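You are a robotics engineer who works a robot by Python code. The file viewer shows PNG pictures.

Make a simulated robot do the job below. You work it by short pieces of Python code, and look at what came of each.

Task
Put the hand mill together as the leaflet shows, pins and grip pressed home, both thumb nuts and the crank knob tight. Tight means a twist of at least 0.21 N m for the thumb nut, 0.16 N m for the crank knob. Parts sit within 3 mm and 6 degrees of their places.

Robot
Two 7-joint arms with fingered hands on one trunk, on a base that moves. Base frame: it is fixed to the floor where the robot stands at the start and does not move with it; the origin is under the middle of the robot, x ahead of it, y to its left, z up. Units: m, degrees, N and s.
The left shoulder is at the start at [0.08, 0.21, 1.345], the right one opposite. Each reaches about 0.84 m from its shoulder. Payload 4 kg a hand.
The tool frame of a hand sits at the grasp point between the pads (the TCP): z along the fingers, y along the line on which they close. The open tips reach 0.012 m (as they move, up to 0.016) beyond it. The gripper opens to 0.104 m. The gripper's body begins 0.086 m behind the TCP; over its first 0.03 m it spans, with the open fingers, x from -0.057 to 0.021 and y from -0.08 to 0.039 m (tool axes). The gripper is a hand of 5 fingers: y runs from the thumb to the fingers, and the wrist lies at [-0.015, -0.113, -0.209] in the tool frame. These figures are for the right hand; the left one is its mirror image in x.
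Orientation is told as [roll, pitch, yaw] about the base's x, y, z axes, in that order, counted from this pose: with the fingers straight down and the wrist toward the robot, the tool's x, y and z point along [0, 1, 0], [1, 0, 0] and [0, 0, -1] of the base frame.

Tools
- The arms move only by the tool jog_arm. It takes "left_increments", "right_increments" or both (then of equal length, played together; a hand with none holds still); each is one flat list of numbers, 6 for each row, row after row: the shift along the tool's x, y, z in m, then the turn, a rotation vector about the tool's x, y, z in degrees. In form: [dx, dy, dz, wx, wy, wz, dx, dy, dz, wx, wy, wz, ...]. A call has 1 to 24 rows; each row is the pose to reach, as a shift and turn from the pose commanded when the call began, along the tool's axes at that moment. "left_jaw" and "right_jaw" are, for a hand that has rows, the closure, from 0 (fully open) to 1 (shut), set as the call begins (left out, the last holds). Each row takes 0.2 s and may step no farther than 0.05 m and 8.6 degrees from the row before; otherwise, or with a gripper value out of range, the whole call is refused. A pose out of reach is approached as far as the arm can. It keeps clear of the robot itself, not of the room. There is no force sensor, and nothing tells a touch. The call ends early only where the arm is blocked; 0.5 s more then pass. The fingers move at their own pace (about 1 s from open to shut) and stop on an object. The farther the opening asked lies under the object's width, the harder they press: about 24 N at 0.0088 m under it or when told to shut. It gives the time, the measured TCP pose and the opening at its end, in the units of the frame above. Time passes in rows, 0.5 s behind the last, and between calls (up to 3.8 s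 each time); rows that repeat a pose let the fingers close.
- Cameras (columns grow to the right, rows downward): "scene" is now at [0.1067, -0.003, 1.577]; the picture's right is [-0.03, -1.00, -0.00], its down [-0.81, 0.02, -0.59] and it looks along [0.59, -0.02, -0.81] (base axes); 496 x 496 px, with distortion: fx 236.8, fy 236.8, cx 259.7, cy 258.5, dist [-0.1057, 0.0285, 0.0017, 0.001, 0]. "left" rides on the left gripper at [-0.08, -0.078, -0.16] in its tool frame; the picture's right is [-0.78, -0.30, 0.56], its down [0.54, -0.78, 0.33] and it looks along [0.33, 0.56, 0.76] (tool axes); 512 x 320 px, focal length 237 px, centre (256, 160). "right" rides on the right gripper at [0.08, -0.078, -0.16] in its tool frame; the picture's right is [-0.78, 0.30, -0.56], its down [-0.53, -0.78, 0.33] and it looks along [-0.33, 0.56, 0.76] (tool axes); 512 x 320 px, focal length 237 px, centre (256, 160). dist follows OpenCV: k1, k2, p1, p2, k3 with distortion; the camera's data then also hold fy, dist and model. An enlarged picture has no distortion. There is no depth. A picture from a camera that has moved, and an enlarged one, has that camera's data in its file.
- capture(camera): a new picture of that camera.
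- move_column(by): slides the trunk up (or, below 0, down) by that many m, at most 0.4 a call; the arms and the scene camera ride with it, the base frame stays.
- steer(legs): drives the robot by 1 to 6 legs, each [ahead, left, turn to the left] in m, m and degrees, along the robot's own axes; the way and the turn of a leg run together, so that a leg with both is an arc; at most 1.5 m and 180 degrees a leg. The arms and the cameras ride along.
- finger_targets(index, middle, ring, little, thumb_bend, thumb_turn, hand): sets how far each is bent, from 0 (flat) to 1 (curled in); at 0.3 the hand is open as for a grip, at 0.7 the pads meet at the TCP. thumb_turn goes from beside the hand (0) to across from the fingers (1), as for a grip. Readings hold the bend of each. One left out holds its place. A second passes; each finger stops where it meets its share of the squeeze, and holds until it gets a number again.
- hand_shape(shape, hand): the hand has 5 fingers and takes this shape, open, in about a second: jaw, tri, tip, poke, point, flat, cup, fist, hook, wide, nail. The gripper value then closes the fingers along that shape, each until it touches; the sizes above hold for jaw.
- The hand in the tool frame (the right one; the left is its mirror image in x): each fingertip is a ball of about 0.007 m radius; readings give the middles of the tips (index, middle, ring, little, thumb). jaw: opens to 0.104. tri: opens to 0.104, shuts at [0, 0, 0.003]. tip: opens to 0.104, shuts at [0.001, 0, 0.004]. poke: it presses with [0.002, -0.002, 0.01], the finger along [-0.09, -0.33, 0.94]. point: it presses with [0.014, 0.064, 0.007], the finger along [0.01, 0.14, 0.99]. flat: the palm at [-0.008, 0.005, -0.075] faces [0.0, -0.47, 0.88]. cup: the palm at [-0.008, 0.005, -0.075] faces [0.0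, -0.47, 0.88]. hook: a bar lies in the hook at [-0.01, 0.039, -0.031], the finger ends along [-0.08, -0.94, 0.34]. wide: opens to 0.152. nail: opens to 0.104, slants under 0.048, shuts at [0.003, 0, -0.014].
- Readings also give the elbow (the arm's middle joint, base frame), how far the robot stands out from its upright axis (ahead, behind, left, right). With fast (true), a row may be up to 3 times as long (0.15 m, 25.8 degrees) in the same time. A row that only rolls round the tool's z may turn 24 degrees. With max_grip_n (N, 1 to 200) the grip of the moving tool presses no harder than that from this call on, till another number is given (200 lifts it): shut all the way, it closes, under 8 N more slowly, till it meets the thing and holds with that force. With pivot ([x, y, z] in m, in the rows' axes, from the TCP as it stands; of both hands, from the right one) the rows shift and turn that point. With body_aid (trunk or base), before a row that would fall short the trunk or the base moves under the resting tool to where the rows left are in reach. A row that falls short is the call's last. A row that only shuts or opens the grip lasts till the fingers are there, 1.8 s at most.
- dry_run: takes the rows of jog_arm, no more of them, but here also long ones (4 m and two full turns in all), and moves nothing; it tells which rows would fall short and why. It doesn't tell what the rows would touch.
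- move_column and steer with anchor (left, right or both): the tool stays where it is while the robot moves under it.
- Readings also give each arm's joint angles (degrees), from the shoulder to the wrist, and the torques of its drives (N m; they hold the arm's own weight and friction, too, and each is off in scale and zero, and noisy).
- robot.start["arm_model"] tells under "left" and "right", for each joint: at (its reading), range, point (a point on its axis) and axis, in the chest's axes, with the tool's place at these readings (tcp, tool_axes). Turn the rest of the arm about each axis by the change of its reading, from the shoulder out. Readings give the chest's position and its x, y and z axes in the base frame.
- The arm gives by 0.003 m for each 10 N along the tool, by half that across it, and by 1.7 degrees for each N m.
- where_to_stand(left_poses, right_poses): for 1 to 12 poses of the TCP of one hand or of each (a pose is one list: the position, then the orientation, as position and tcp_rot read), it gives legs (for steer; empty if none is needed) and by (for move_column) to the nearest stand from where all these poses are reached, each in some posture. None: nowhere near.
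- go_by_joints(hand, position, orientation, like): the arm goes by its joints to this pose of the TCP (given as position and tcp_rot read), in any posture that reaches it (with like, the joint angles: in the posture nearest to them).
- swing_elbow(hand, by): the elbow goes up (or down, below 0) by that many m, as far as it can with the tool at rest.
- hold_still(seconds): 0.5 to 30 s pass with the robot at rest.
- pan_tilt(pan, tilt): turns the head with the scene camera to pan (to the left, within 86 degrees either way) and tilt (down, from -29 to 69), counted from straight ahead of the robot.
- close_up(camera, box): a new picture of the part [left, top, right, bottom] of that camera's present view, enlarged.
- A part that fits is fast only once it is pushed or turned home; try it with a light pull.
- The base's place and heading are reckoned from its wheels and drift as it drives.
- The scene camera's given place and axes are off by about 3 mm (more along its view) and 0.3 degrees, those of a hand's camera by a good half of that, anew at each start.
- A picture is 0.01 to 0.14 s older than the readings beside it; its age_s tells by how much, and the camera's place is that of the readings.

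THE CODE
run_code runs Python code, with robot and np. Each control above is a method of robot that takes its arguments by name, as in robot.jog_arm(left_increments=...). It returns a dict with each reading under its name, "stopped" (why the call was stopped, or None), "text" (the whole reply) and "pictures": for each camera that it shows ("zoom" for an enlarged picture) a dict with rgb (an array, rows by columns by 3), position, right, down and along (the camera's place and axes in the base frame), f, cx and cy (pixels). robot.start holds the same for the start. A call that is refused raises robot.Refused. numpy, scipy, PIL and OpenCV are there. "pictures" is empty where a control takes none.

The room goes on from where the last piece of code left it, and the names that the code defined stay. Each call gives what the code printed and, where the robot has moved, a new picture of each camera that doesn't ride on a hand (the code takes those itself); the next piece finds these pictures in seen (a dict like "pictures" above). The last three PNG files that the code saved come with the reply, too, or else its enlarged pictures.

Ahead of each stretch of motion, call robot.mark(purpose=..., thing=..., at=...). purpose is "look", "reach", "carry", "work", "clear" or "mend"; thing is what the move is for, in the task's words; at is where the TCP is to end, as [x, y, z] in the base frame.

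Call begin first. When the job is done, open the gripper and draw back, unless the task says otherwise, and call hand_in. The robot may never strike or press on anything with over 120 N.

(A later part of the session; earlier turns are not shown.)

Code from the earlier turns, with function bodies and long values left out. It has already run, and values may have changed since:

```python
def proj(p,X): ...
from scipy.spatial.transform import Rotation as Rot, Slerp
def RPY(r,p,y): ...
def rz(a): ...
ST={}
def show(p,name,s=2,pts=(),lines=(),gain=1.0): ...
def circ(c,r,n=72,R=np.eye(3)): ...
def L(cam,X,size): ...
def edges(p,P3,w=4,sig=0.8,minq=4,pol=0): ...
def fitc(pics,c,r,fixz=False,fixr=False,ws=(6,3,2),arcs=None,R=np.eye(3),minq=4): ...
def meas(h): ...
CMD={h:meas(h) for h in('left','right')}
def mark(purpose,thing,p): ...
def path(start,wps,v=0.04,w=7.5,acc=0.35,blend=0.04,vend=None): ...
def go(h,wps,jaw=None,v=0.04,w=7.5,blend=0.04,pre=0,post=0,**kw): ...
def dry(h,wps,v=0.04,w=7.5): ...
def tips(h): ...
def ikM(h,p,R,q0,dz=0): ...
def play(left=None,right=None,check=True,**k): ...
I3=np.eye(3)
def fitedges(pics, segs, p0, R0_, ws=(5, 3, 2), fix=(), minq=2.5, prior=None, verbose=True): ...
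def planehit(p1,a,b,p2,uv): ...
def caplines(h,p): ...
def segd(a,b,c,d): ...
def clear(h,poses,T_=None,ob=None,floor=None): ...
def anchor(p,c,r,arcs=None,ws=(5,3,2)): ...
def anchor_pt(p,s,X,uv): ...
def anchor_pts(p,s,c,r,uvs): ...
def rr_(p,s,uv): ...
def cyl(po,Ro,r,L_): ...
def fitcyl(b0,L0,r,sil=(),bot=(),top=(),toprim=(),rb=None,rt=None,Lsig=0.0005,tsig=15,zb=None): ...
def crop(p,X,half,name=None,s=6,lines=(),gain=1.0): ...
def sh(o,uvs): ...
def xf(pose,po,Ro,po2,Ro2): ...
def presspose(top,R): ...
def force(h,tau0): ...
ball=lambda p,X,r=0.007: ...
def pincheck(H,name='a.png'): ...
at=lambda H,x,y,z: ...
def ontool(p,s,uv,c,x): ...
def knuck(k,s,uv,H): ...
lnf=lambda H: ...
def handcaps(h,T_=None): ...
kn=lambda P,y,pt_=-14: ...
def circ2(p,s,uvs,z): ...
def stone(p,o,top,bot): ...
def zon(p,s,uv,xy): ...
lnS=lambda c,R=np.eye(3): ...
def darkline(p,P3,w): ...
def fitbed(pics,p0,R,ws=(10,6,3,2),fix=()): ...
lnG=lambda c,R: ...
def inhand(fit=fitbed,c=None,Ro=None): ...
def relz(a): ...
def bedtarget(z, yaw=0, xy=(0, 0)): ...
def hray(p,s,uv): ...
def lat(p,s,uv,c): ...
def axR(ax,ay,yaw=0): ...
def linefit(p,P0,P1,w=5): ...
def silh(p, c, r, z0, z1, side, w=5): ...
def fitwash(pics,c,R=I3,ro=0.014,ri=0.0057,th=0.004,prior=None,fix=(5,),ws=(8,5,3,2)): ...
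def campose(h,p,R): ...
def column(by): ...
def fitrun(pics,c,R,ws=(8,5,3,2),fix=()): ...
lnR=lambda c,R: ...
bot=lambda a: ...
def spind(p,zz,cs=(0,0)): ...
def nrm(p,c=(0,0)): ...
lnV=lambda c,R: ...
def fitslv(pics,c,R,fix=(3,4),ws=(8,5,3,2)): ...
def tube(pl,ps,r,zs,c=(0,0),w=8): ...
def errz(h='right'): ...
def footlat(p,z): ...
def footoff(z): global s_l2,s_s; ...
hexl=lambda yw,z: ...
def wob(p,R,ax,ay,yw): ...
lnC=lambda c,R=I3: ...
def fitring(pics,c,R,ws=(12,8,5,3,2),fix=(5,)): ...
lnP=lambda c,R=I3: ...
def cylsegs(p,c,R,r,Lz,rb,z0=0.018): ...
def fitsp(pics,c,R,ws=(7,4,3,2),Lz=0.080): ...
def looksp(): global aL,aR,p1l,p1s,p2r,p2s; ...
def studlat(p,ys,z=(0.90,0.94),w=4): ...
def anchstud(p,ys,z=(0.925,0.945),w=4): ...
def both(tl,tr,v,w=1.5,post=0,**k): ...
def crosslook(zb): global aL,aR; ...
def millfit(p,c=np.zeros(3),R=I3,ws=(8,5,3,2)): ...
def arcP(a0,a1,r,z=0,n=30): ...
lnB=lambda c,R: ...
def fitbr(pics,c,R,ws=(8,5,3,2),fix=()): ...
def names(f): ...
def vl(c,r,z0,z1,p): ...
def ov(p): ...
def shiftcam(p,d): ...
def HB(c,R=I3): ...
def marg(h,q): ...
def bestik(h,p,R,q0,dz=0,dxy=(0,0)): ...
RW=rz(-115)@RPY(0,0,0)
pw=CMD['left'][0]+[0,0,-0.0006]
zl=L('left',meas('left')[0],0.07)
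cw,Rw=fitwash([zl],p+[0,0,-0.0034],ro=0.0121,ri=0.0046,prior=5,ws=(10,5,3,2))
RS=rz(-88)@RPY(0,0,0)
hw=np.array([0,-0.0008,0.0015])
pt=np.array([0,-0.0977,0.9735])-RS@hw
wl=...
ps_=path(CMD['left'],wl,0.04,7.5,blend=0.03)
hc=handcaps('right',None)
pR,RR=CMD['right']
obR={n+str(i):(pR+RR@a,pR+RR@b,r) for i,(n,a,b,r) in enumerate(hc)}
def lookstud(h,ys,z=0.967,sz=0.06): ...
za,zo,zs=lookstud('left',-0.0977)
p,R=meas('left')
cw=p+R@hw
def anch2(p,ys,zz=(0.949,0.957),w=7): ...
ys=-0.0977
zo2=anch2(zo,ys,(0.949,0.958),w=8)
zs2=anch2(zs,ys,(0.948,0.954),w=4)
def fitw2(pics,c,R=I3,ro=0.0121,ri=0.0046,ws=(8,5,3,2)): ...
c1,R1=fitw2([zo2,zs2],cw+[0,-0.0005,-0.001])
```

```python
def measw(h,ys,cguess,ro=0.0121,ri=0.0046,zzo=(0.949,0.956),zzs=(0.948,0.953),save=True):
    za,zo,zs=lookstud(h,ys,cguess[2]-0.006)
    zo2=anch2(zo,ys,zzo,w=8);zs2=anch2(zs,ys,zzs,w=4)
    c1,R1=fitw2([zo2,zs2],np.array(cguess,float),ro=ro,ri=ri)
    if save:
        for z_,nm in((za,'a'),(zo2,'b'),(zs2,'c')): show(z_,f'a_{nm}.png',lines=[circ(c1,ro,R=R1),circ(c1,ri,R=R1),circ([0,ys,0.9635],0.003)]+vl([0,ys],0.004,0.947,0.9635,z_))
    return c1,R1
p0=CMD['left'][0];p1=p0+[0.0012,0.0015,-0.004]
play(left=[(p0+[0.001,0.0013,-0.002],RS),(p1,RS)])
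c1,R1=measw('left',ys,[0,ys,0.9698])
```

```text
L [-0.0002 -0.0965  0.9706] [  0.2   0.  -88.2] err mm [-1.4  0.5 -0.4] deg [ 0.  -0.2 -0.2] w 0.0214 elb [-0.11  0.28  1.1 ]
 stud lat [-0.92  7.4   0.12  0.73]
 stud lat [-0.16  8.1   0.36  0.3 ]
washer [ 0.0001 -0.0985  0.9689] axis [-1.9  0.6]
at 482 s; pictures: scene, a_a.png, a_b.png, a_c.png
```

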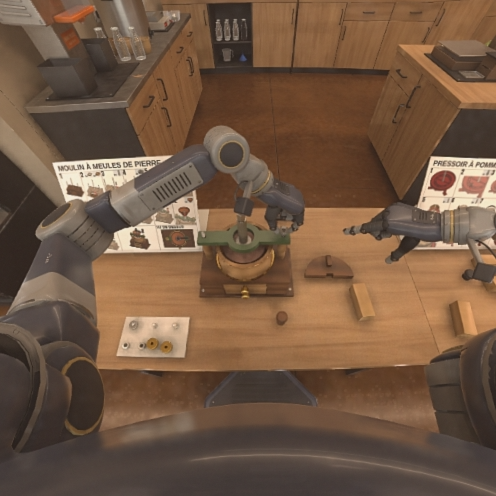

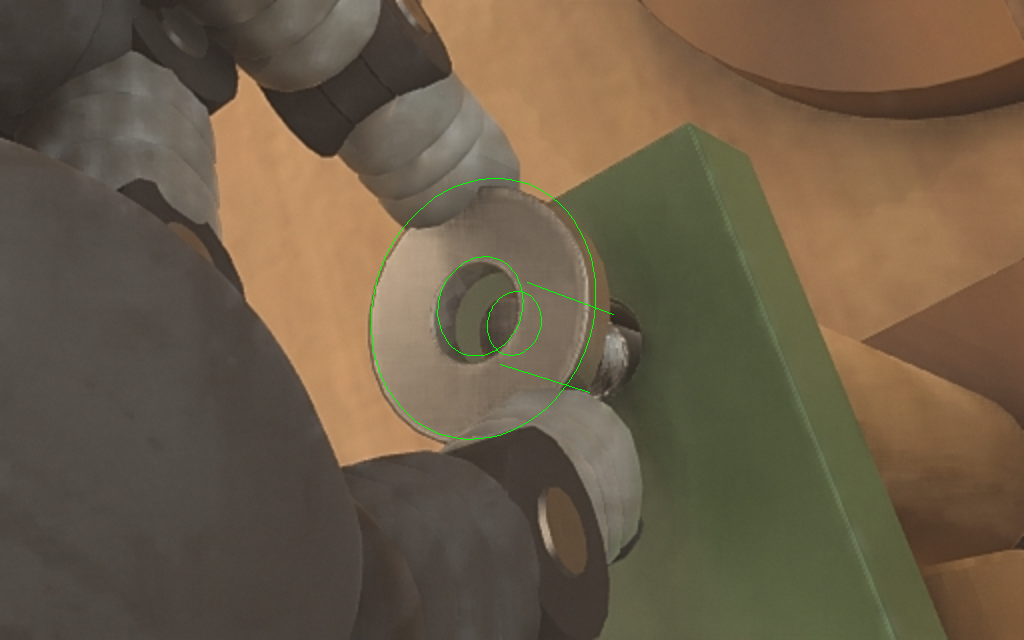

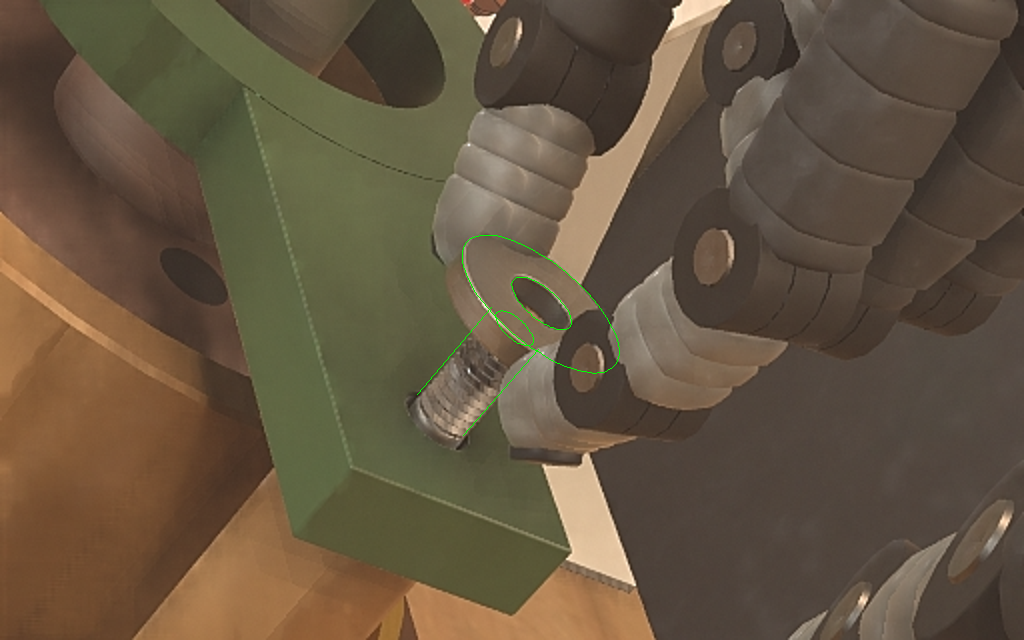

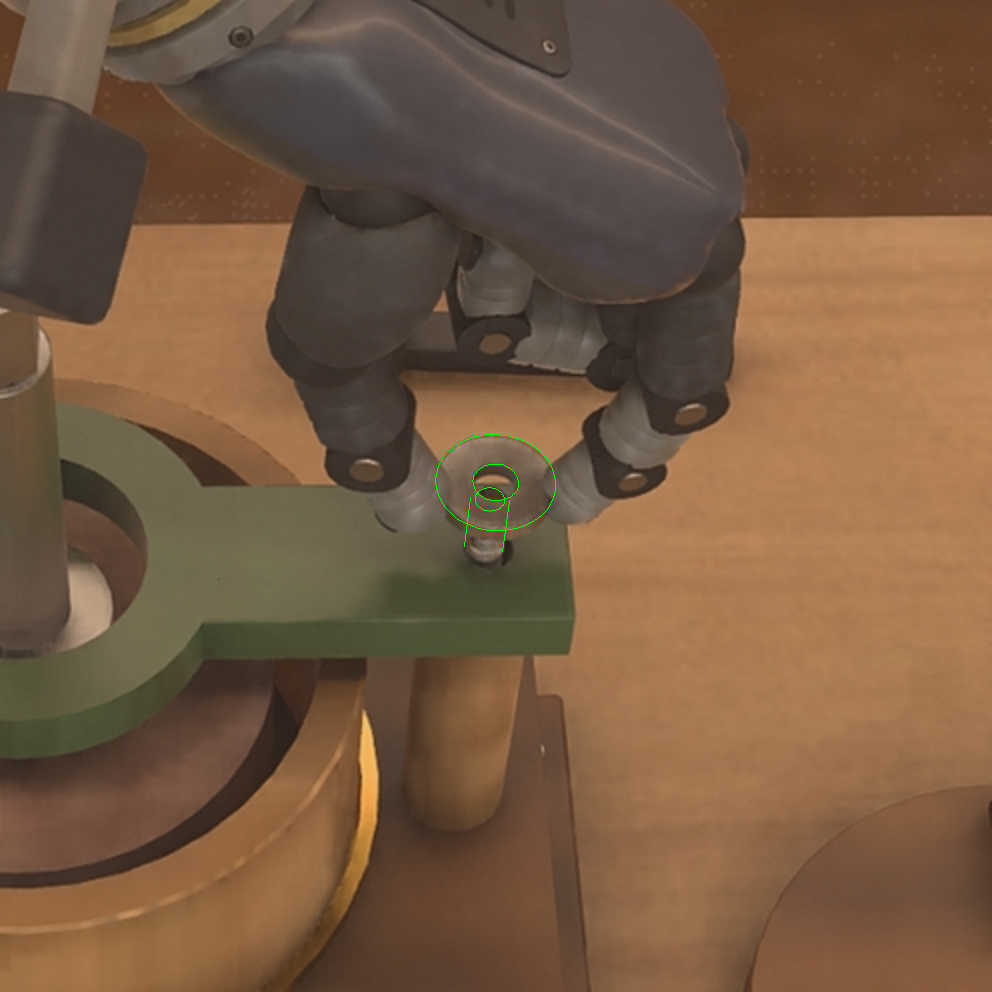

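```python
p0=CMD['left'][0]
go('left',[(p0+[0,0.0007,-0.003],RS),(p0+[0,0.0006,-0.011],RS)],v=0.004,blend=0.002)
za,zo,zs=lookstud('left',ys,0.955);show(za,'a_a.png');show(zo,'a_b.png')
```

```text
L [ 0.0016 -0.097   0.9605] [  0.3   0.  -88.2] err mm [ 0.4 -0.6  0.5] deg [ 0.  -0.3 -0.2] w 0.0215 elb [-0.11  0.28  1.1 ]
at 488 s; pictures: scene, a_a.png, a_b.png
```

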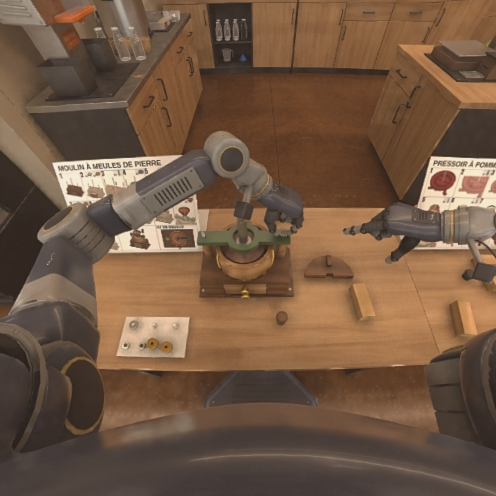

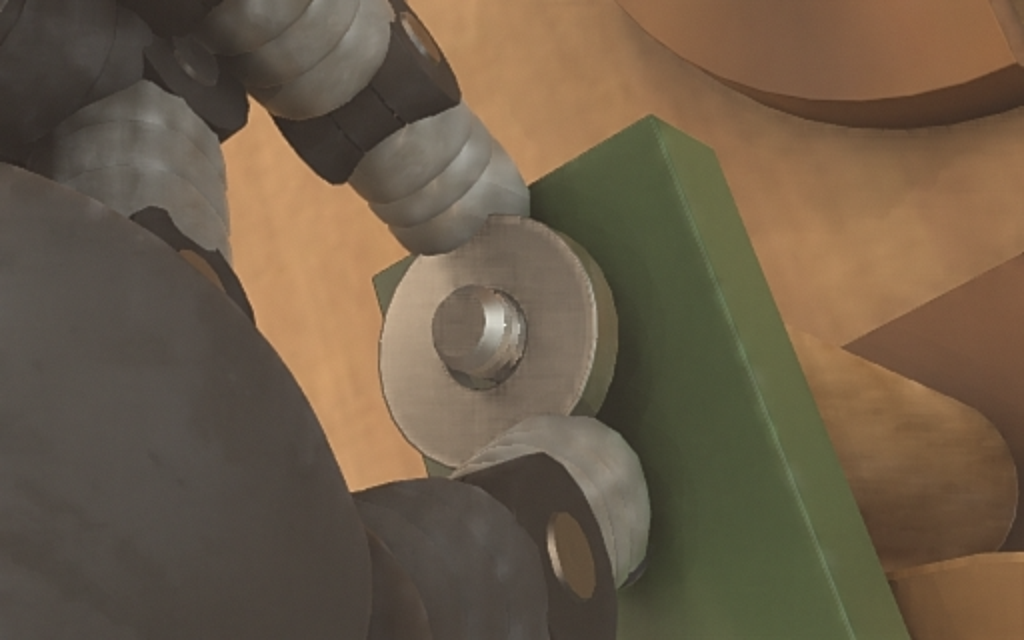

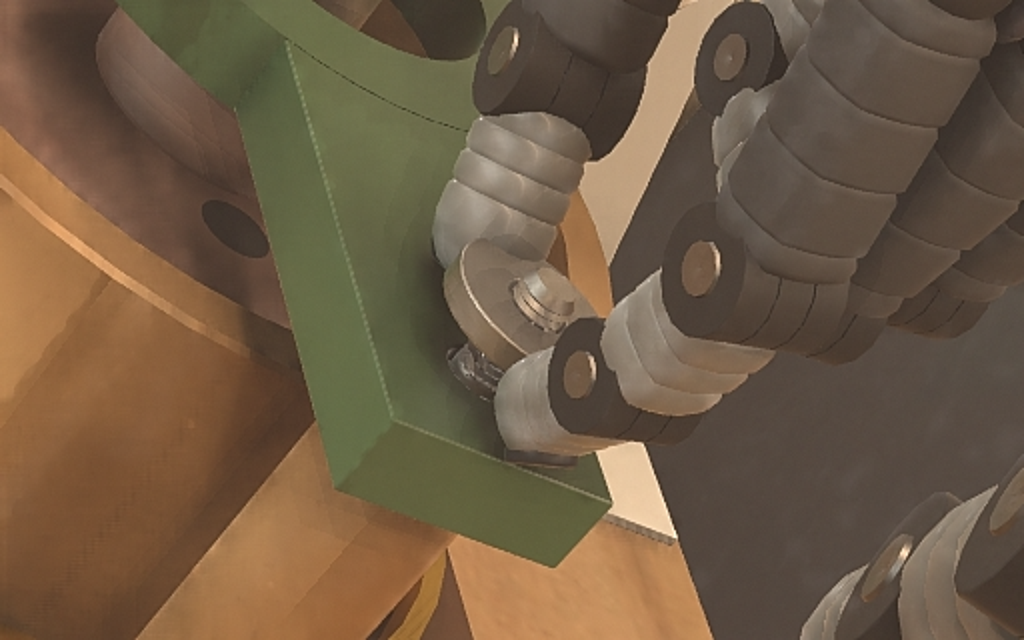

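```python
p0=CMD['left'][0];pw1=np.array([-0.1704,0.3164,0.7765])
mark('clear','steel washer',p0+[0,0,0.03])
play(left=[(p0+[0,0,-0.001],RS)]*2,lj=0.64,max_grip_n=200)
zo=L('right',[0,ys,0.955],0.06);show(zo,'a_b.png')
mark('reach','steel washer',pw1)
wl=[(p0+[0,0,0.03],RS),([-0.08,-0.095,0.995],RS),([-0.12,0.02,0.985],rz(-92)@RPY(0,0,0)),([-0.165,0.27,0.89],rz(-112)@RPY(0,0,0)),(pw1+[0,0,0.04],RW),(pw1+[0,0,0.012],RW)]
ps_=path(CMD['left'],wl,0.04,7.5,blend=0.03);print(clear('left',ps_[3:]),len(ps_))
ps_+=path(ps_[-1],[(pw1,RW)],0.006)
play(left=ps_)
zl=L('left',pw1,0.07)
x_,e,n=fitc([zl],[-0.1702,0.3159,0.7742],0.0046,fixz=True,fixr=True,ws=(12,6,3,2));print(x_,e,n)
t=tips('left')[[0,4]];print(np.round(t,4),np.round(t.mean(0),4),np.round(RW.T@(x_[:3]-t.mean(0))*1000,1))
show(zl,'a_l.png',lines=[circ(x_[:3],x_[3]),circ(x_[:3],0.0121)],pts=t)
zo=L('right',[0,ys,0.955],0.06);show(zo,'a_b.png')
```

```text
L [ 0.0017 -0.0975  0.9605] [  0.2   0.1 -88.2] err mm [ 0.5 -1.1  1.5] deg [ 0.1 -0.2 -0.2] w 0.0408 elb [-0.11  0.29  1.1 ]
{'spindle': (0.0583, 'f3', 2), 'studL': (0.098, 'f3', 6), 'studR': (0.0699, 'f0', 0), 'sleeve': (0.058, 'f3', 2)} 19
L [-0.1704  0.3168  0.7782] [   0.     0.  -114.9] err mm [0.  0.4 1.7] deg [0.  0.  0.1] w 0.0379 elb [-0.4   0.43  1.03]
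[-0.1685  0.3136  0.7742  0.0046] 0.27 121
[[-0.1804  0.294   0.7743]
 [-0.1593  0.3407  0.7756]] [-0.1699  0.3174  0.775 ] [2.9 2.8 0.8]
at 499 s; pictures: scene, a_l.png, a_b.png
```

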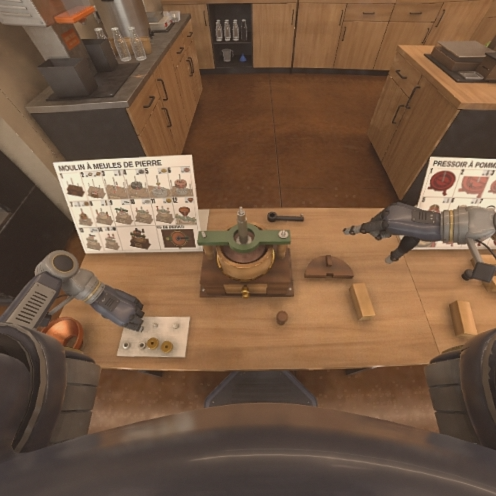

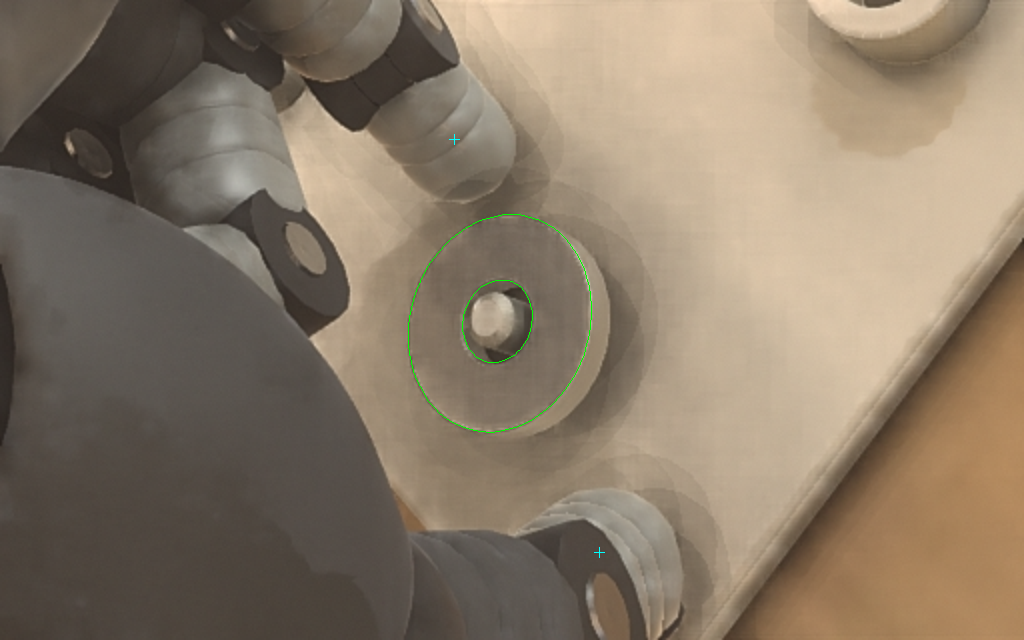

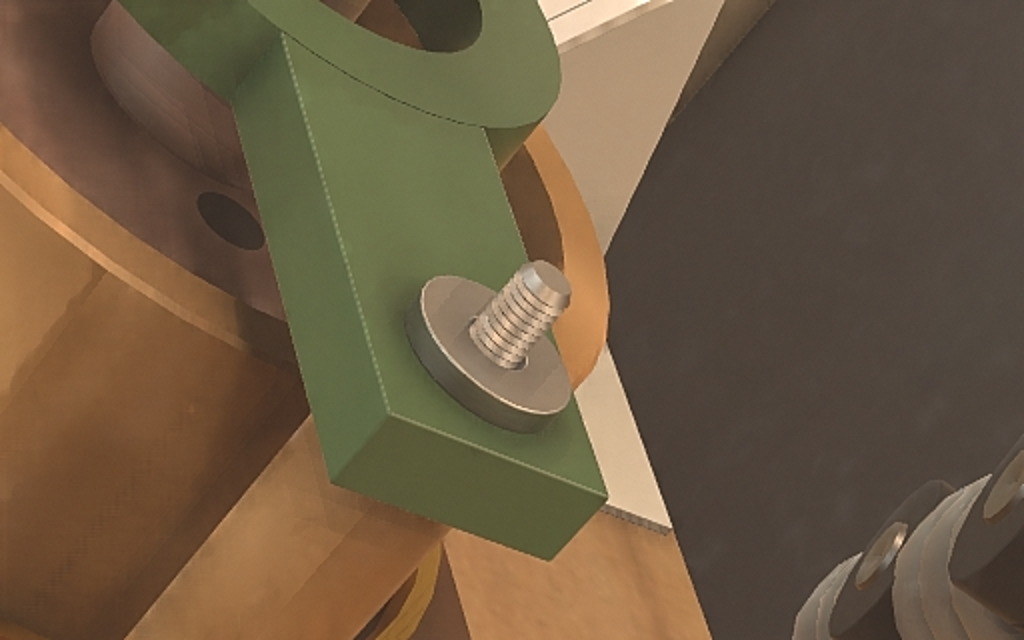

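```python
pw=CMD['left'][0]+RW@np.array([0.0014,0.001,0.0])
play(left=[(pw,RW)])
play(left=[(pw,RW)]*3,lj=0.84,max_grip_n=9)
zl=L('left',pw1,0.07);show(zl,'a_a.png')
mark('carry','steel washer',[0,0.0977,0.96])
go('left',[(pw+[0,0,0.03],RW)],v=0.014)
zl=L('left',meas('left')[0],0.07)
p,R=meas('left');cw,Rw=fitwash([zl],p+[0,0,-0.002],ro=0.0121,ri=0.0046,prior=5,ws=(10,5,3,2));print('in hand',np.round(R.T@(cw-p),4))
show(zl,'a_l.png',lines=[circ(cw,0.0121,R=Rw),circ(cw,0.0046,R=Rw)])
```

```text
L [-0.1692  0.3154  0.7777] [   0.     0.  -114.9] err mm [0.4 0.5 1.2] deg [0.  0.  0.1] w 0.0369 elb [-0.41  0.43  1.04]
L [-0.1691  0.3152  0.7771] [   0.     0.  -114.9] err mm [0.5 0.3 0.6] deg [0.  0.  0.1] w 0.0213 elb [-0.41  0.43  1.04]
L [-0.1685  0.3138  0.8057] [   0.     0.  -114.9] err mm [ 1.1 -1.1 -0.8] deg [0.  0.  0.1] w 0.0206 elb [-0.41  0.44  1.05]
washer [-0.1702  0.3132  0.8033] axis [-0.  -1.2]
in hand [-0.0012  0.0013  0.0024]
at 507 s; pictures: scene, a_a.png, a_l.png
```

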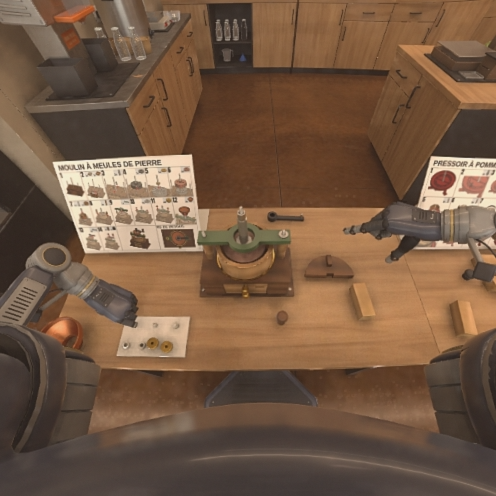

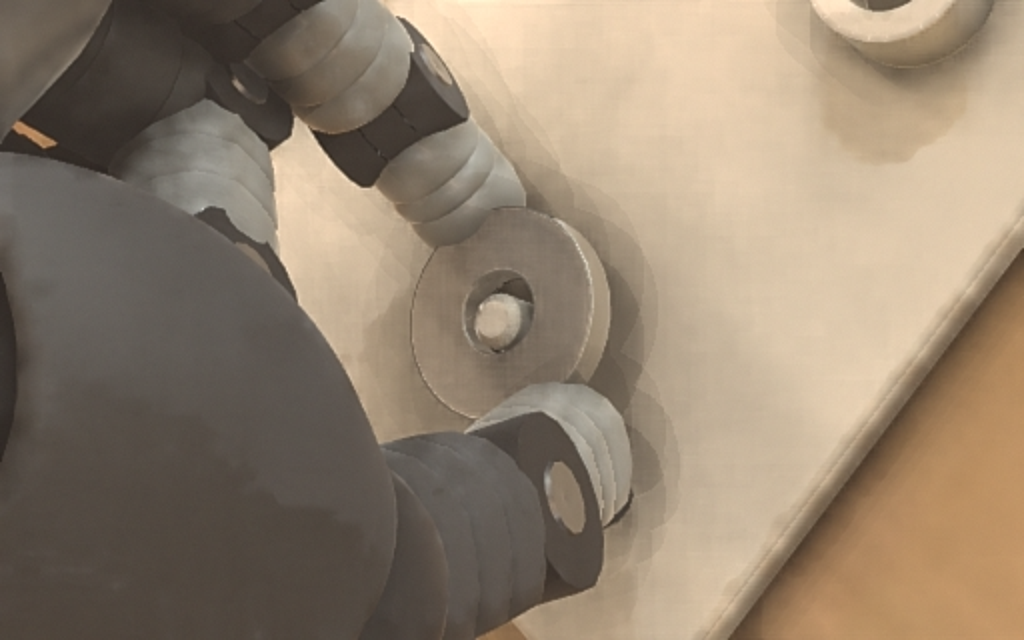

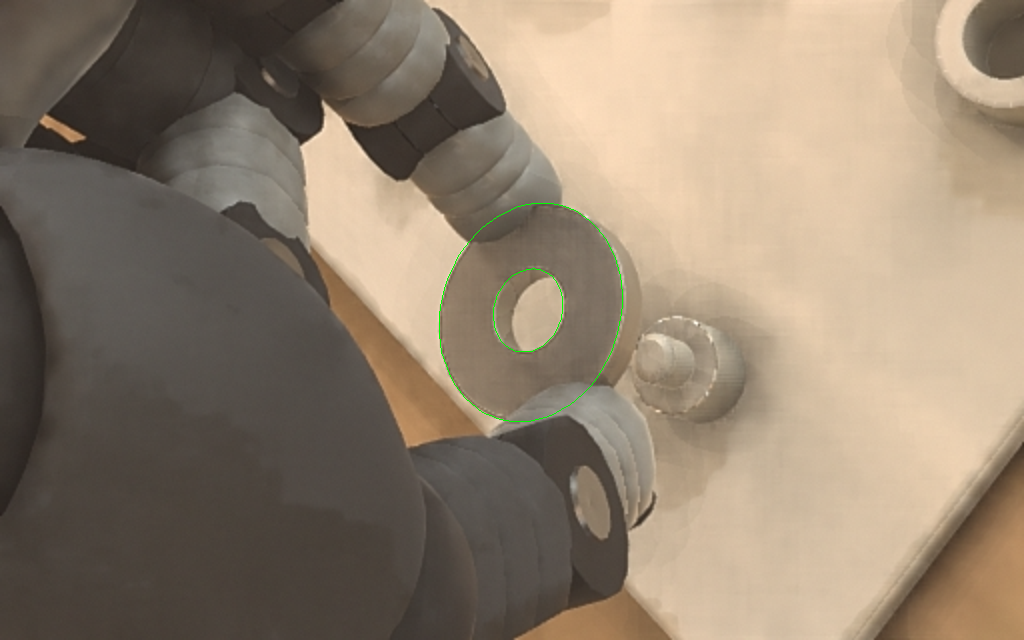

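```python
ys=0.0977;RS2=rz(-68)@RPY(0,0,0);hw=np.array([-0.0012,0.0005,0.002])
pt=np.array([0.0006,ys+0.0007,0.9715])-RS2@hw
wl=[([-0.155,0.28,0.90],rz(-108)@RPY(0,0,0)),([-0.05,0.135,1.0],rz(-75)@RPY(0,0,0)),(pt+[0,0,0.018],RS2),(pt,RS2)]
ps_=path(CMD['left'],wl,0.04,7.5,blend=0.025);print(clear('left',ps_[:-2]),len(ps_))
play(left=ps_)
c1,R1=measw('left',ys,[0,ys,0.9715])
```

```text
{'spindle': (0.0597, 'f0', 10), 'studL': (0.0149, 'f0', 10), 'studR': (0.1694, 'f0', 10), 'sleeve': (0.0542, 'f0', 10)} 13
L [0.002  0.0998 0.9747] [  0.4   0.1 -68.2] err mm [0.5 0.5 1.2] deg [ 0.2 -0.3 -0.2] w 0.0201 elb [-0.23  0.43  1.11]
 stud lat [0.22 6.94 0.21 1.  ]
 stud lat [-0.18  7.64  0.22  0.28]
washer [-0.0001  0.099   0.9714] axis [-1.2 -0.3]
at 514 s; pictures: scene, a_a.png, a_b.png, a_c.png
```

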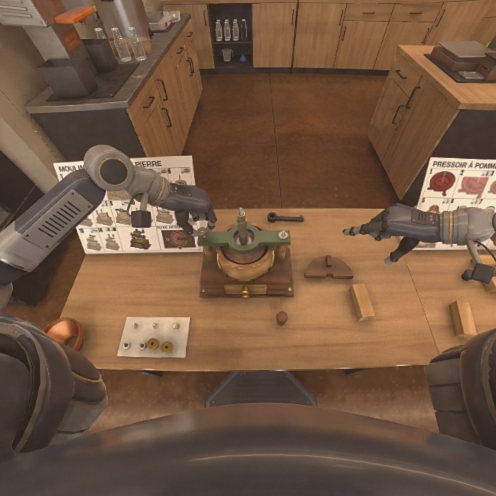

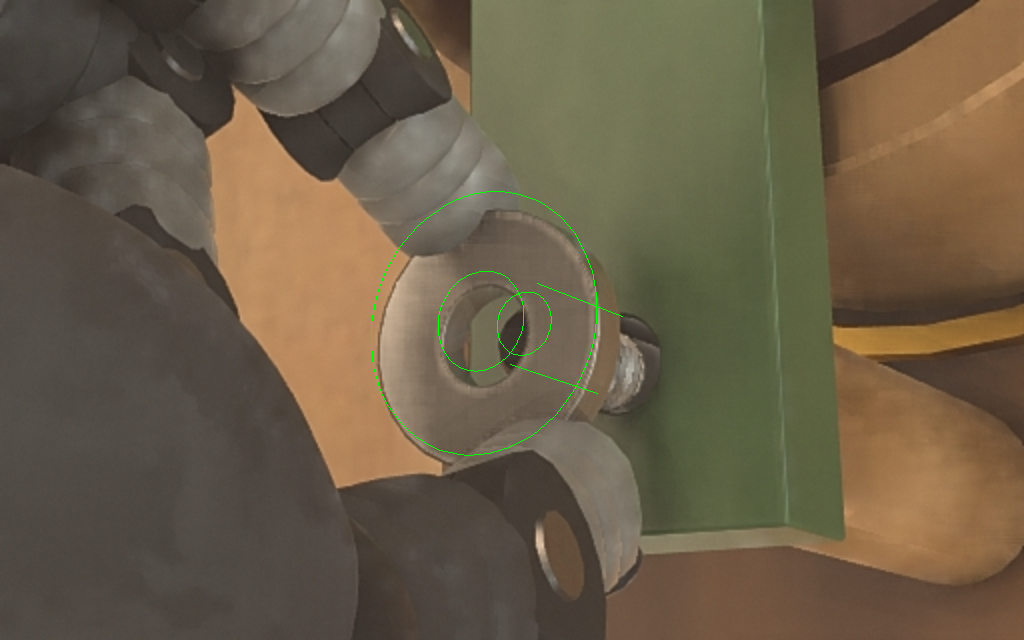

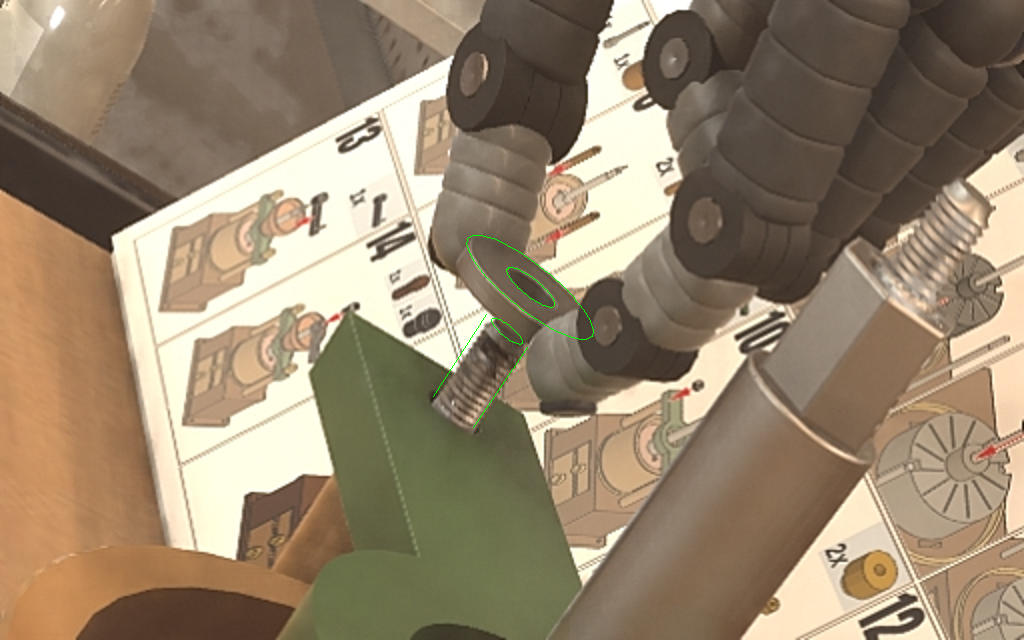

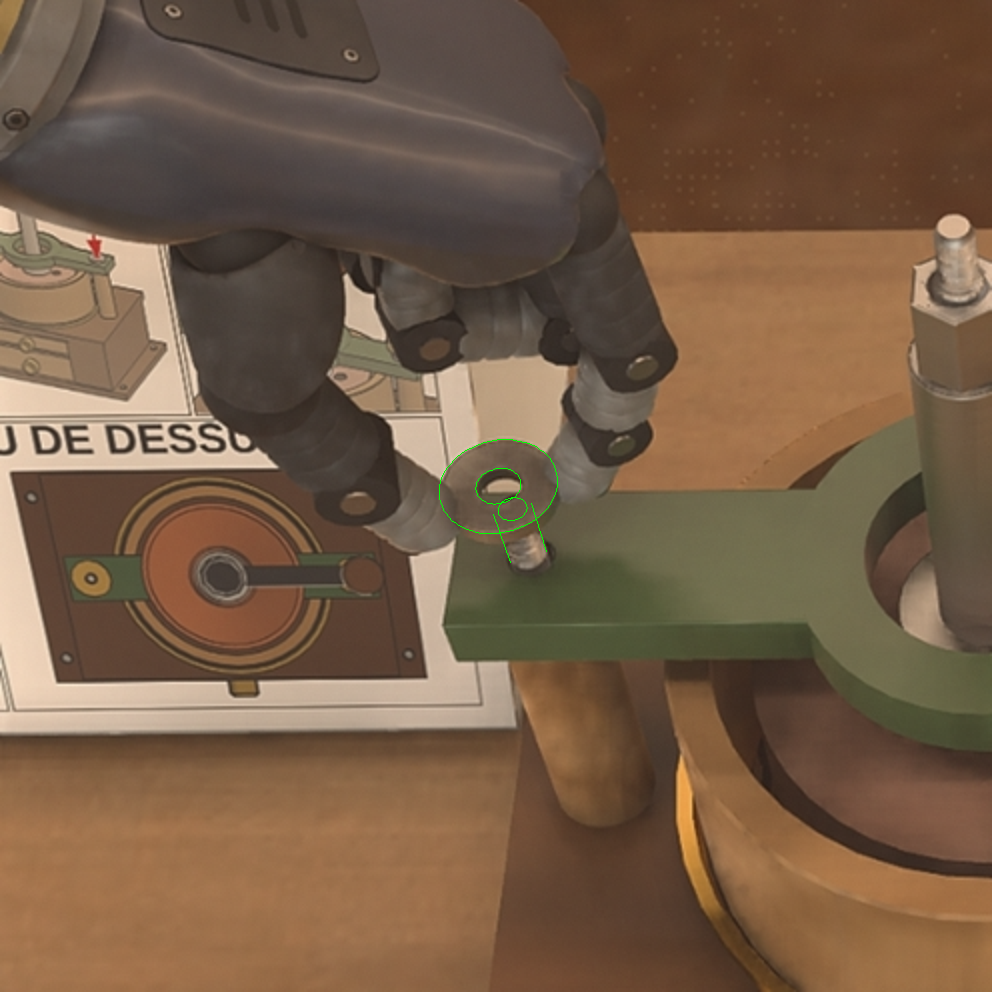

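```python
p0=CMD['left'][0]
play(left=[(p0+[0,-0.0013,-0.001],RS2),(p0+[0,-0.0013,-0.0025],RS2),(p0+[0,-0.0013,-0.004],RS2),(p0+[0,-0.0013,-0.006],RS2),(p0+[0,-0.0012,-0.009],RS2),(p0+[0,-0.0012,-0.012],RS2),(p0+[0,-0.0012,-0.0135],RS2)])
za,zo,zs=lookstud('left',ys,0.955);show(za,'a_a.png');show(zo,'a_b.png')
zc=L('scene',[-0.226,0.228,0.778],0.1)
def poly(n,r,a0=0,z=0): a=np.radians(a0+np.arange(n+1)*360/n);return np.c_[r*np.cos(a),r*np.sin(a),np.full(n+1,z)]
for g in([-0.222,0.248,0.78],[-0.231,0.208,0.78]):
    print(fitc([zc],g,0.0037,fixz=True,ws=(12,6,3,2)))
show(zc,'a_c.png')
```

```text
L [0.0021 0.0981 0.9605] [  0.4   0.1 -68.2] err mm [0.6 0.  0.5] deg [ 0.2 -0.3 -0.2] w 0.02 elb [-0.23  0.42  1.11]
(array([-0.2223,  0.2485,  0.78  ,  0.0042]), 0.01, 121)
(array([-0.2306,  0.2085,  0.78  ,  0.0042]), 0.01, 121)
at 522 s; pictures: scene, a_a.png, a_b.png, a_c.png
```

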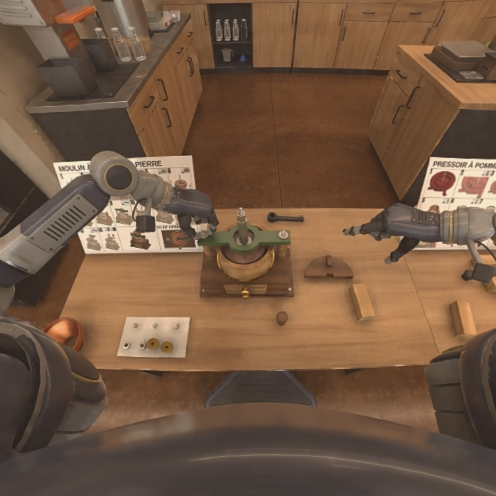

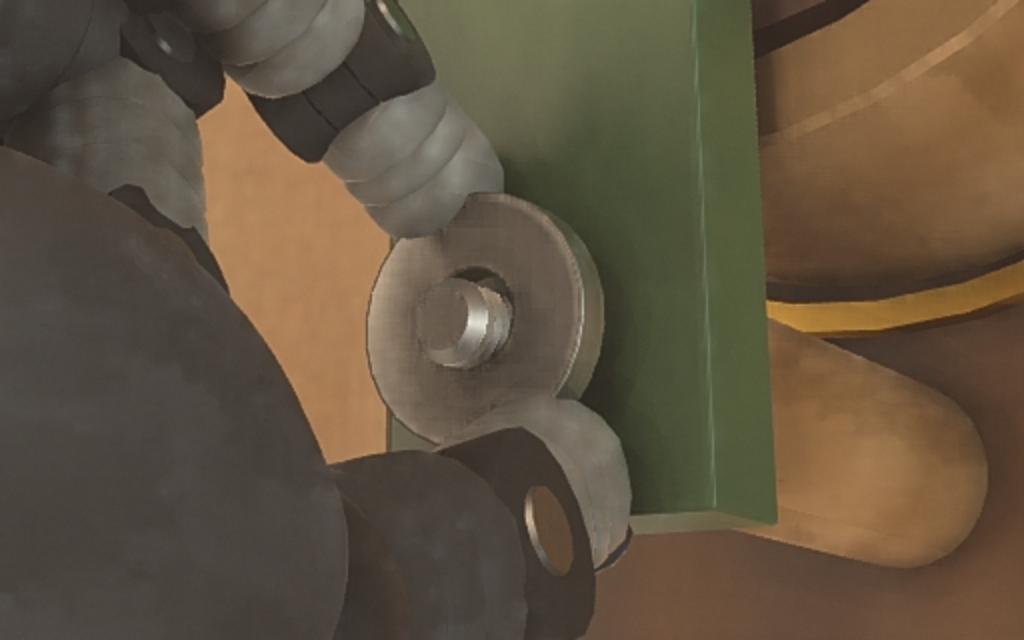

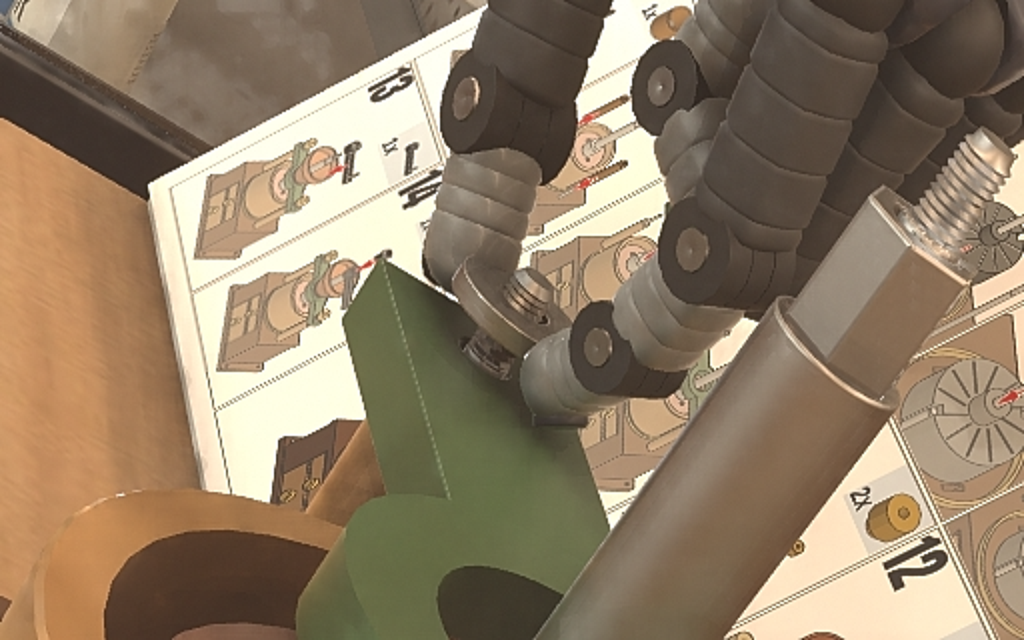

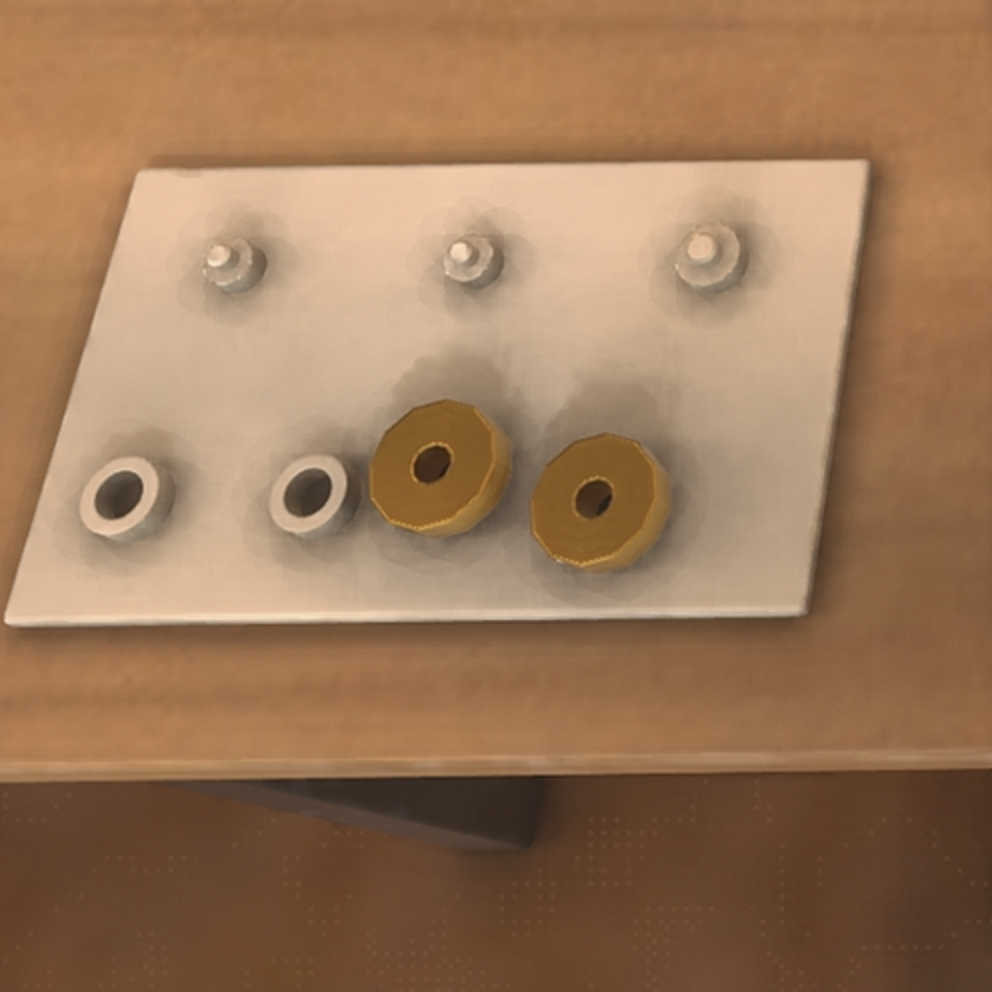

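```python
def fitnut(pics,c,a0=None,rv=0.0157,ri=0.0042,fix=(3,4),ws=(6,4,3,2),R=I3,prior=None,hole=True):
    # a0: angle of a vertex
    P=poly(12,rv);best=None
    for a in([0,10,20] if a0 is None else [a0]):
        segs=[[ [P[i],P[i+1]] for i in range(12)]+([circ([0,0,0],ri,50)] if hole else []) for p in pics]
        c1,R1=fitedges(pics,segs,c,R@rz(a),ws=ws,fix=fix,minq=3,verbose=False,prior=prior)
        sc=sum(len(edges(p,c1+(P[i]+np.linspace(.1,.9,10)[:,None]*(P[i+1]-P[i]))@R1.T,1,minq=3)) for p in pics for i in range(12))
        if best is None or sc>best[0]: best=(sc,c1,R1)
    sc,c1,R1=best;yw=Rot.from_matrix(R1).as_euler('zyx',degrees=True)[0]
    print('nut',np.round(c1,4),'vertex',round(yw,1),'axis',np.round(np.degrees(R1[:2,2]),1),sc);return c1,R1,yw
lnN=lambda c,R,rv=0.0157:[c+poly(12,rv)@R.T,circ(c,0.0042,R=R)]
ls=[]
NUT={}
for k,g in(('n1',[-0.2223,0.2485,0.78]),('n2',[-0.2306,0.2085,0.78])):
    g=zon(zc,1,proj(zc,g),g[:2]) if 0 else np.array(g);o=zc['position'];g=o+(g-o)*(0.7755-o[2])/(g[2]-o[2])
    NUT[k]=fitnut([zc],g,fix=(2,3,4),rv=0.0153);ls+=lnN(*NUT[k][:2],0.0153)
show(zc,'a_c.png',lines=ls)
for ysx in(0.0977,-0.0977):
  for sg in(1,-1):
    q=np.array(ST['left_joint angles'])
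    for yw in np.arange(-70,-70+sg*230,sg*20):
        q,e=ikM('left',[0,ysx,0.962],rz(yw)@RPY(0,0,0),q)
        cl=clear('left',[(np.array([0,ysx,0.962]),rz(yw)@RPY(0,0,0))])
        print(ysx,yw,np.round(q),round(e,3),min(cl['spindle'][0],cl['sleeve'][0]))
        if e>2e-3: break
```

```text
nut [-0.2212  0.2505  0.7755] vertex 0.1 axis [0. 0.] 120
nut [-0.2293  0.2106  0.7755] vertex -1.3 axis [0. 0.] 120
0.0977 -70 [ 57.  75. -81. 102.  94. -68. -28.] 0.0 0.0439
0.0977 -50 [ 59.  77. -85. 110.  80. -62.   0.] 0.0 0.0494
0.0977 -30 [ 58.  79. -87. 117.  63. -65.  32.] 0.0 0.0571
0.0977 -10 [ 52.  79. -88. 120.  50. -78.  59.] 0.0 0.0634
0.0977 10 [ 43.  79. -87. 119.  44. -94.  82.] 0.0 0.0696
0.0977 30 [  33.   77.  -86.  114.   43. -109.  101.] 0.0 0.0557
0.0977 50 [  26.   89.  -93.  107.   59. -111.  127.] 0.0 0.0426
0.0977 70 [  20.   97.  -99.   98.   75. -111.  146.] 0.0 0.033
0.0977 90 [  15.  100. -104.   88.   89. -112.  160.] 0.0 0.0298
0.0977 110 [   7.  113. -125.   79.  115. -100.  169.] 0.0 0.0331
0.0977 130 [  -0.  117. -144.   69.  138.  -96.  169.] 0.013 0.0419
0.0977 -70 [ 57.  75. -81. 102.  94. -68. -28.] 0.0 0.0439
0.0977 -90 [ 51.  76. -79.  92. 104. -78. -52.] 0.0 0.0444
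0.0977 -110 [ 44.  77. -78.  82. 110. -88. -71.] 0.0 0.0456
0.0977 -130 [ 37.  79. -78.  74. 113. -99. -89.] 0.0 0.0329
0.0977 -150 [  30.   81.  -79.   67.  113. -109. -106.] 0.0 0.0287
0.0977 -170 [  24.   88.  -90.   63.  118. -112. -125.] 0.0 0.0342
0.0977 -190 [  18.   96. -103.   62.  122. -112. -144.] 0.0 0.0417
0.0977 -210 [  14.  100. -110.   65.  119. -112. -161.] 0.0 0.0457
0.0977 -230 [  13.  100. -107.   74.  109. -112. -169.] 0.013 0.0419
-0.0977 -70 [ 22.  80. -84.  94.  80. -60.   1.] 0.0 0.0331
-0.0977 -50 [ 21.  82. -87. 100.  64. -62.  33.] 0.0 0.0419
-0.0977 -30 [ 16.  83. -88. 102.  52. -74.  60.] 0.0 0.0457
-0.0977 -10 [  9.  83. -88. 100.  47. -88.  82.] 0.0 0.0417
-0.0977 10 [   1.   83.  -87.   95.   47. -101.   99.] 0.0 0.0342
-0.0977 30 [  -6.   83.  -86.   86.   49. -112.  115.] 0.0 0.0287
-0.0977 50 [ -13.   92.  -96.   75.   68. -112.  134.] 0.0 0.0329
-0.0977 70 [ -18.   97. -105.   63.   84. -112.  148.] 0.0 0.0456
-0.0977 90 [ -24.  100. -115.   51.  101. -112.  159.] 0.0 0.0444
-0.0977 110 [ -28.  101. -129.   40.  122. -112.  169.] 0.0 0.0439
-0.0977 130 [ -29.  100. -144.   30.  142. -112.  169.] 0.032 0.0494
-0.0977 -70 [ 22.  80. -84.  94.  80. -60.   1.] 0.0 0.0331
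-0.0977 -90 [ 20.  79. -81.  85.  95. -65. -29.] 0.0 0.0298
-0.0977 -110 [ 15.  78. -78.  73. 105. -76. -54.] 0.0 0.033
-0.0977 -130 [  7.  80. -76.  61. 110. -88. -76.] 0.0 0.0426
-0.0977 -150 [  -1.   82.  -77.   49.  112. -100.  -96.] 0.0 0.0557
-0.0977 -170 [  -9.   84.  -79.   38.  111. -111. -116.] 0.0 0.0696
-0.0977 -190 [ -18.   94. -114.   30.  135. -112. -141.] 0.0 0.0634
-0.0977 -210 [ -27.  100. -144.   29.  153. -112. -164.] 0.002 0.0571
at 522 s; pictures: a_c.png
```

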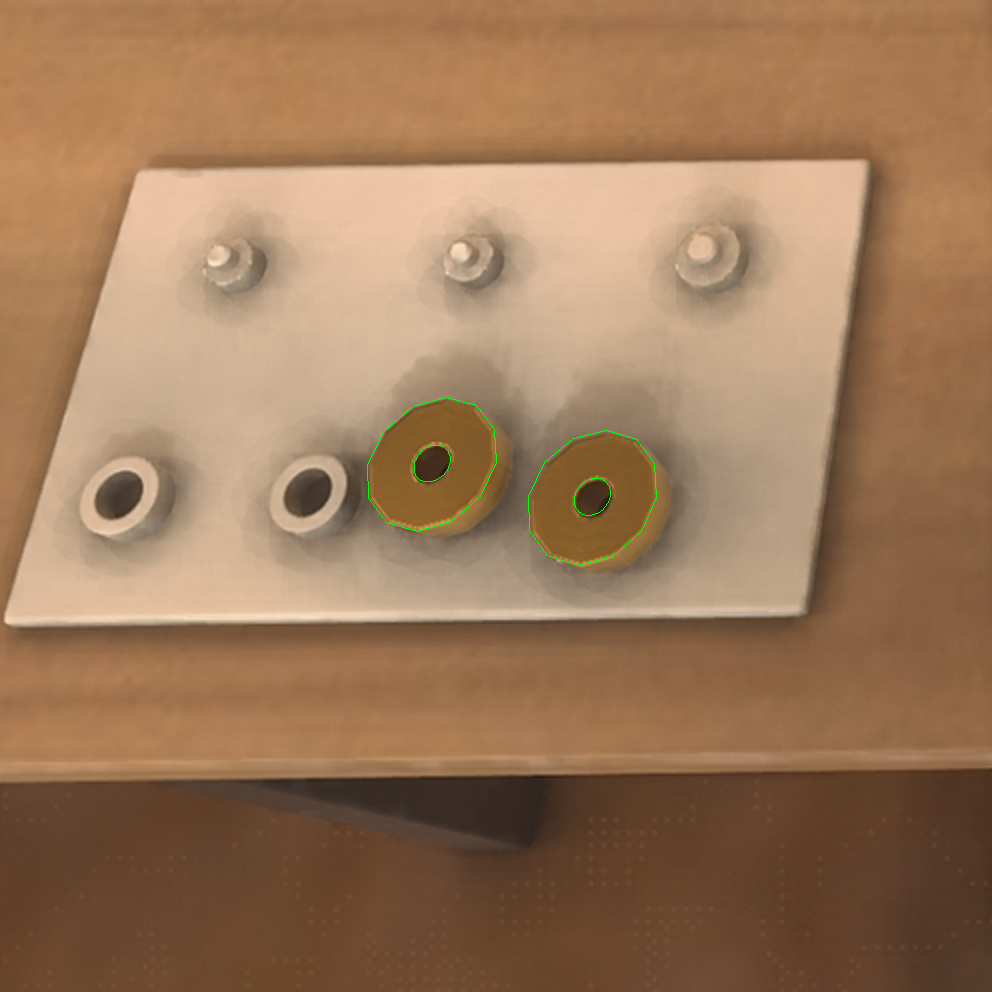

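```python
RN=rz(-166)@RPY(0,0,0);pn=np.r_[NUT['n2'][0][:2],0.80]
p0=CMD['left'][0]
wl=[(p0+[0,0,0.03],RS2),([-0.07,0.16,0.98],rz(-95)@RPY(0,0,0)),([-0.20,0.21,0.87],rz(-155)@RPY(0,0,0)),(pn,RN)]
print(bestik('left',pn-[0,0,0.025],RN,[82,75,-120,95,109,-73,-113]));dry('left',wl)
ps_=path(CMD['left'],wl,0.04,7.5,blend=0.03);print(clear('left',ps_[3:]),len(ps_))
```

```text
(25, array([  71.,   68., -122.,  106.,   90.,  -88., -125.]), array([-0.29,  0.45,  1.09]))
17 rows: every row is in reach
left fingertips at the last pose, as now bent (base frame): [[0.932, -0.407, 0.797], [0.912, -0.402, 0.859], [0.905, -0.387, 0.865], [0.903, -0.376, 0.87], [0.901, -0.414, 0.798]]
{'spindle': (0.0971, 'f0', 0), 'studL': (0.0394, 'f0', 0), 'studR': (0.2005, 'f0', 0), 'sleeve': (0.0912, 'f0', 0)} 17
at 524 s; pictures: scene
```

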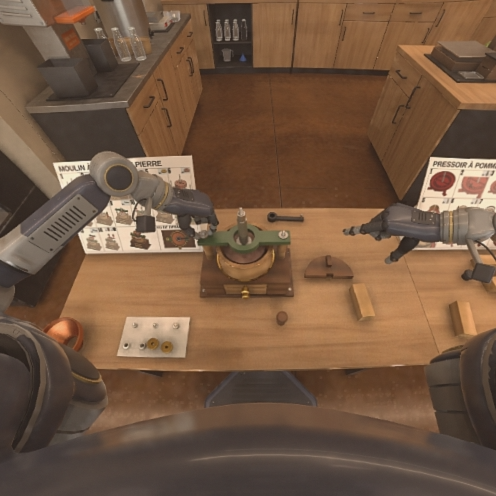

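```python
mark('clear','steel washer',p0+[0,0,0.03])
play(left=[(p0,RS2)]*2,lj=0.57,max_grip_n=200)
mark('reach','thumb nut',pn-[0,0,0.024])
play(left=ps_)
zl=L('left',[*pn[:2],0.775],0.07)
c_n,R_n,a_n=fitnut([zl,zc],NUT['n2'][0],a0=-1.3,rv=0.0151,ws=(10,6,4,2))
c_n1,R_n1,a_n1=fitnut([zl],c_n,a0=-1.3,rv=0.0151,fix=(2,3,4),ws=(10,6,4,2))
t=tips('left')[[0,4]];print(np.round(t.mean(0),4))
show(zl,'a_l.png',lines=lnN(c_n1,R_n1,0.0151)+[c_n1+[0,0,-0.012]+poly(12,0.0151)@R_n1.T])
zo=L('right',[0,0.0977,0.955],0.06);show(zo,'a_b.png')
```

```text
L [0.0019 0.0978 0.9603] [  0.4   0.  -68.2] err mm [ 0.4 -0.3  0.3] deg [ 0.1 -0.4 -0.2] w 0.0488 elb [-0.23  0.43  1.11]
L [-0.226   0.2097  0.7994] [   0.2   -0.1 -165.9] err mm [ 3.3 -0.9 -0.6] deg [-0.2  0.   0.1] w 0.0425 elb [-0.3   0.45  1.07]
nut [-0.229   0.2089  0.7785] vertex -0.7 axis [0. 0.] 233
nut [-0.2289  0.2089  0.7785] vertex -0.5 axis [0. 0.] 120
[-0.226   0.2096  0.7956]
at 533 s; pictures: scene, a_l.png, a_b.png
```

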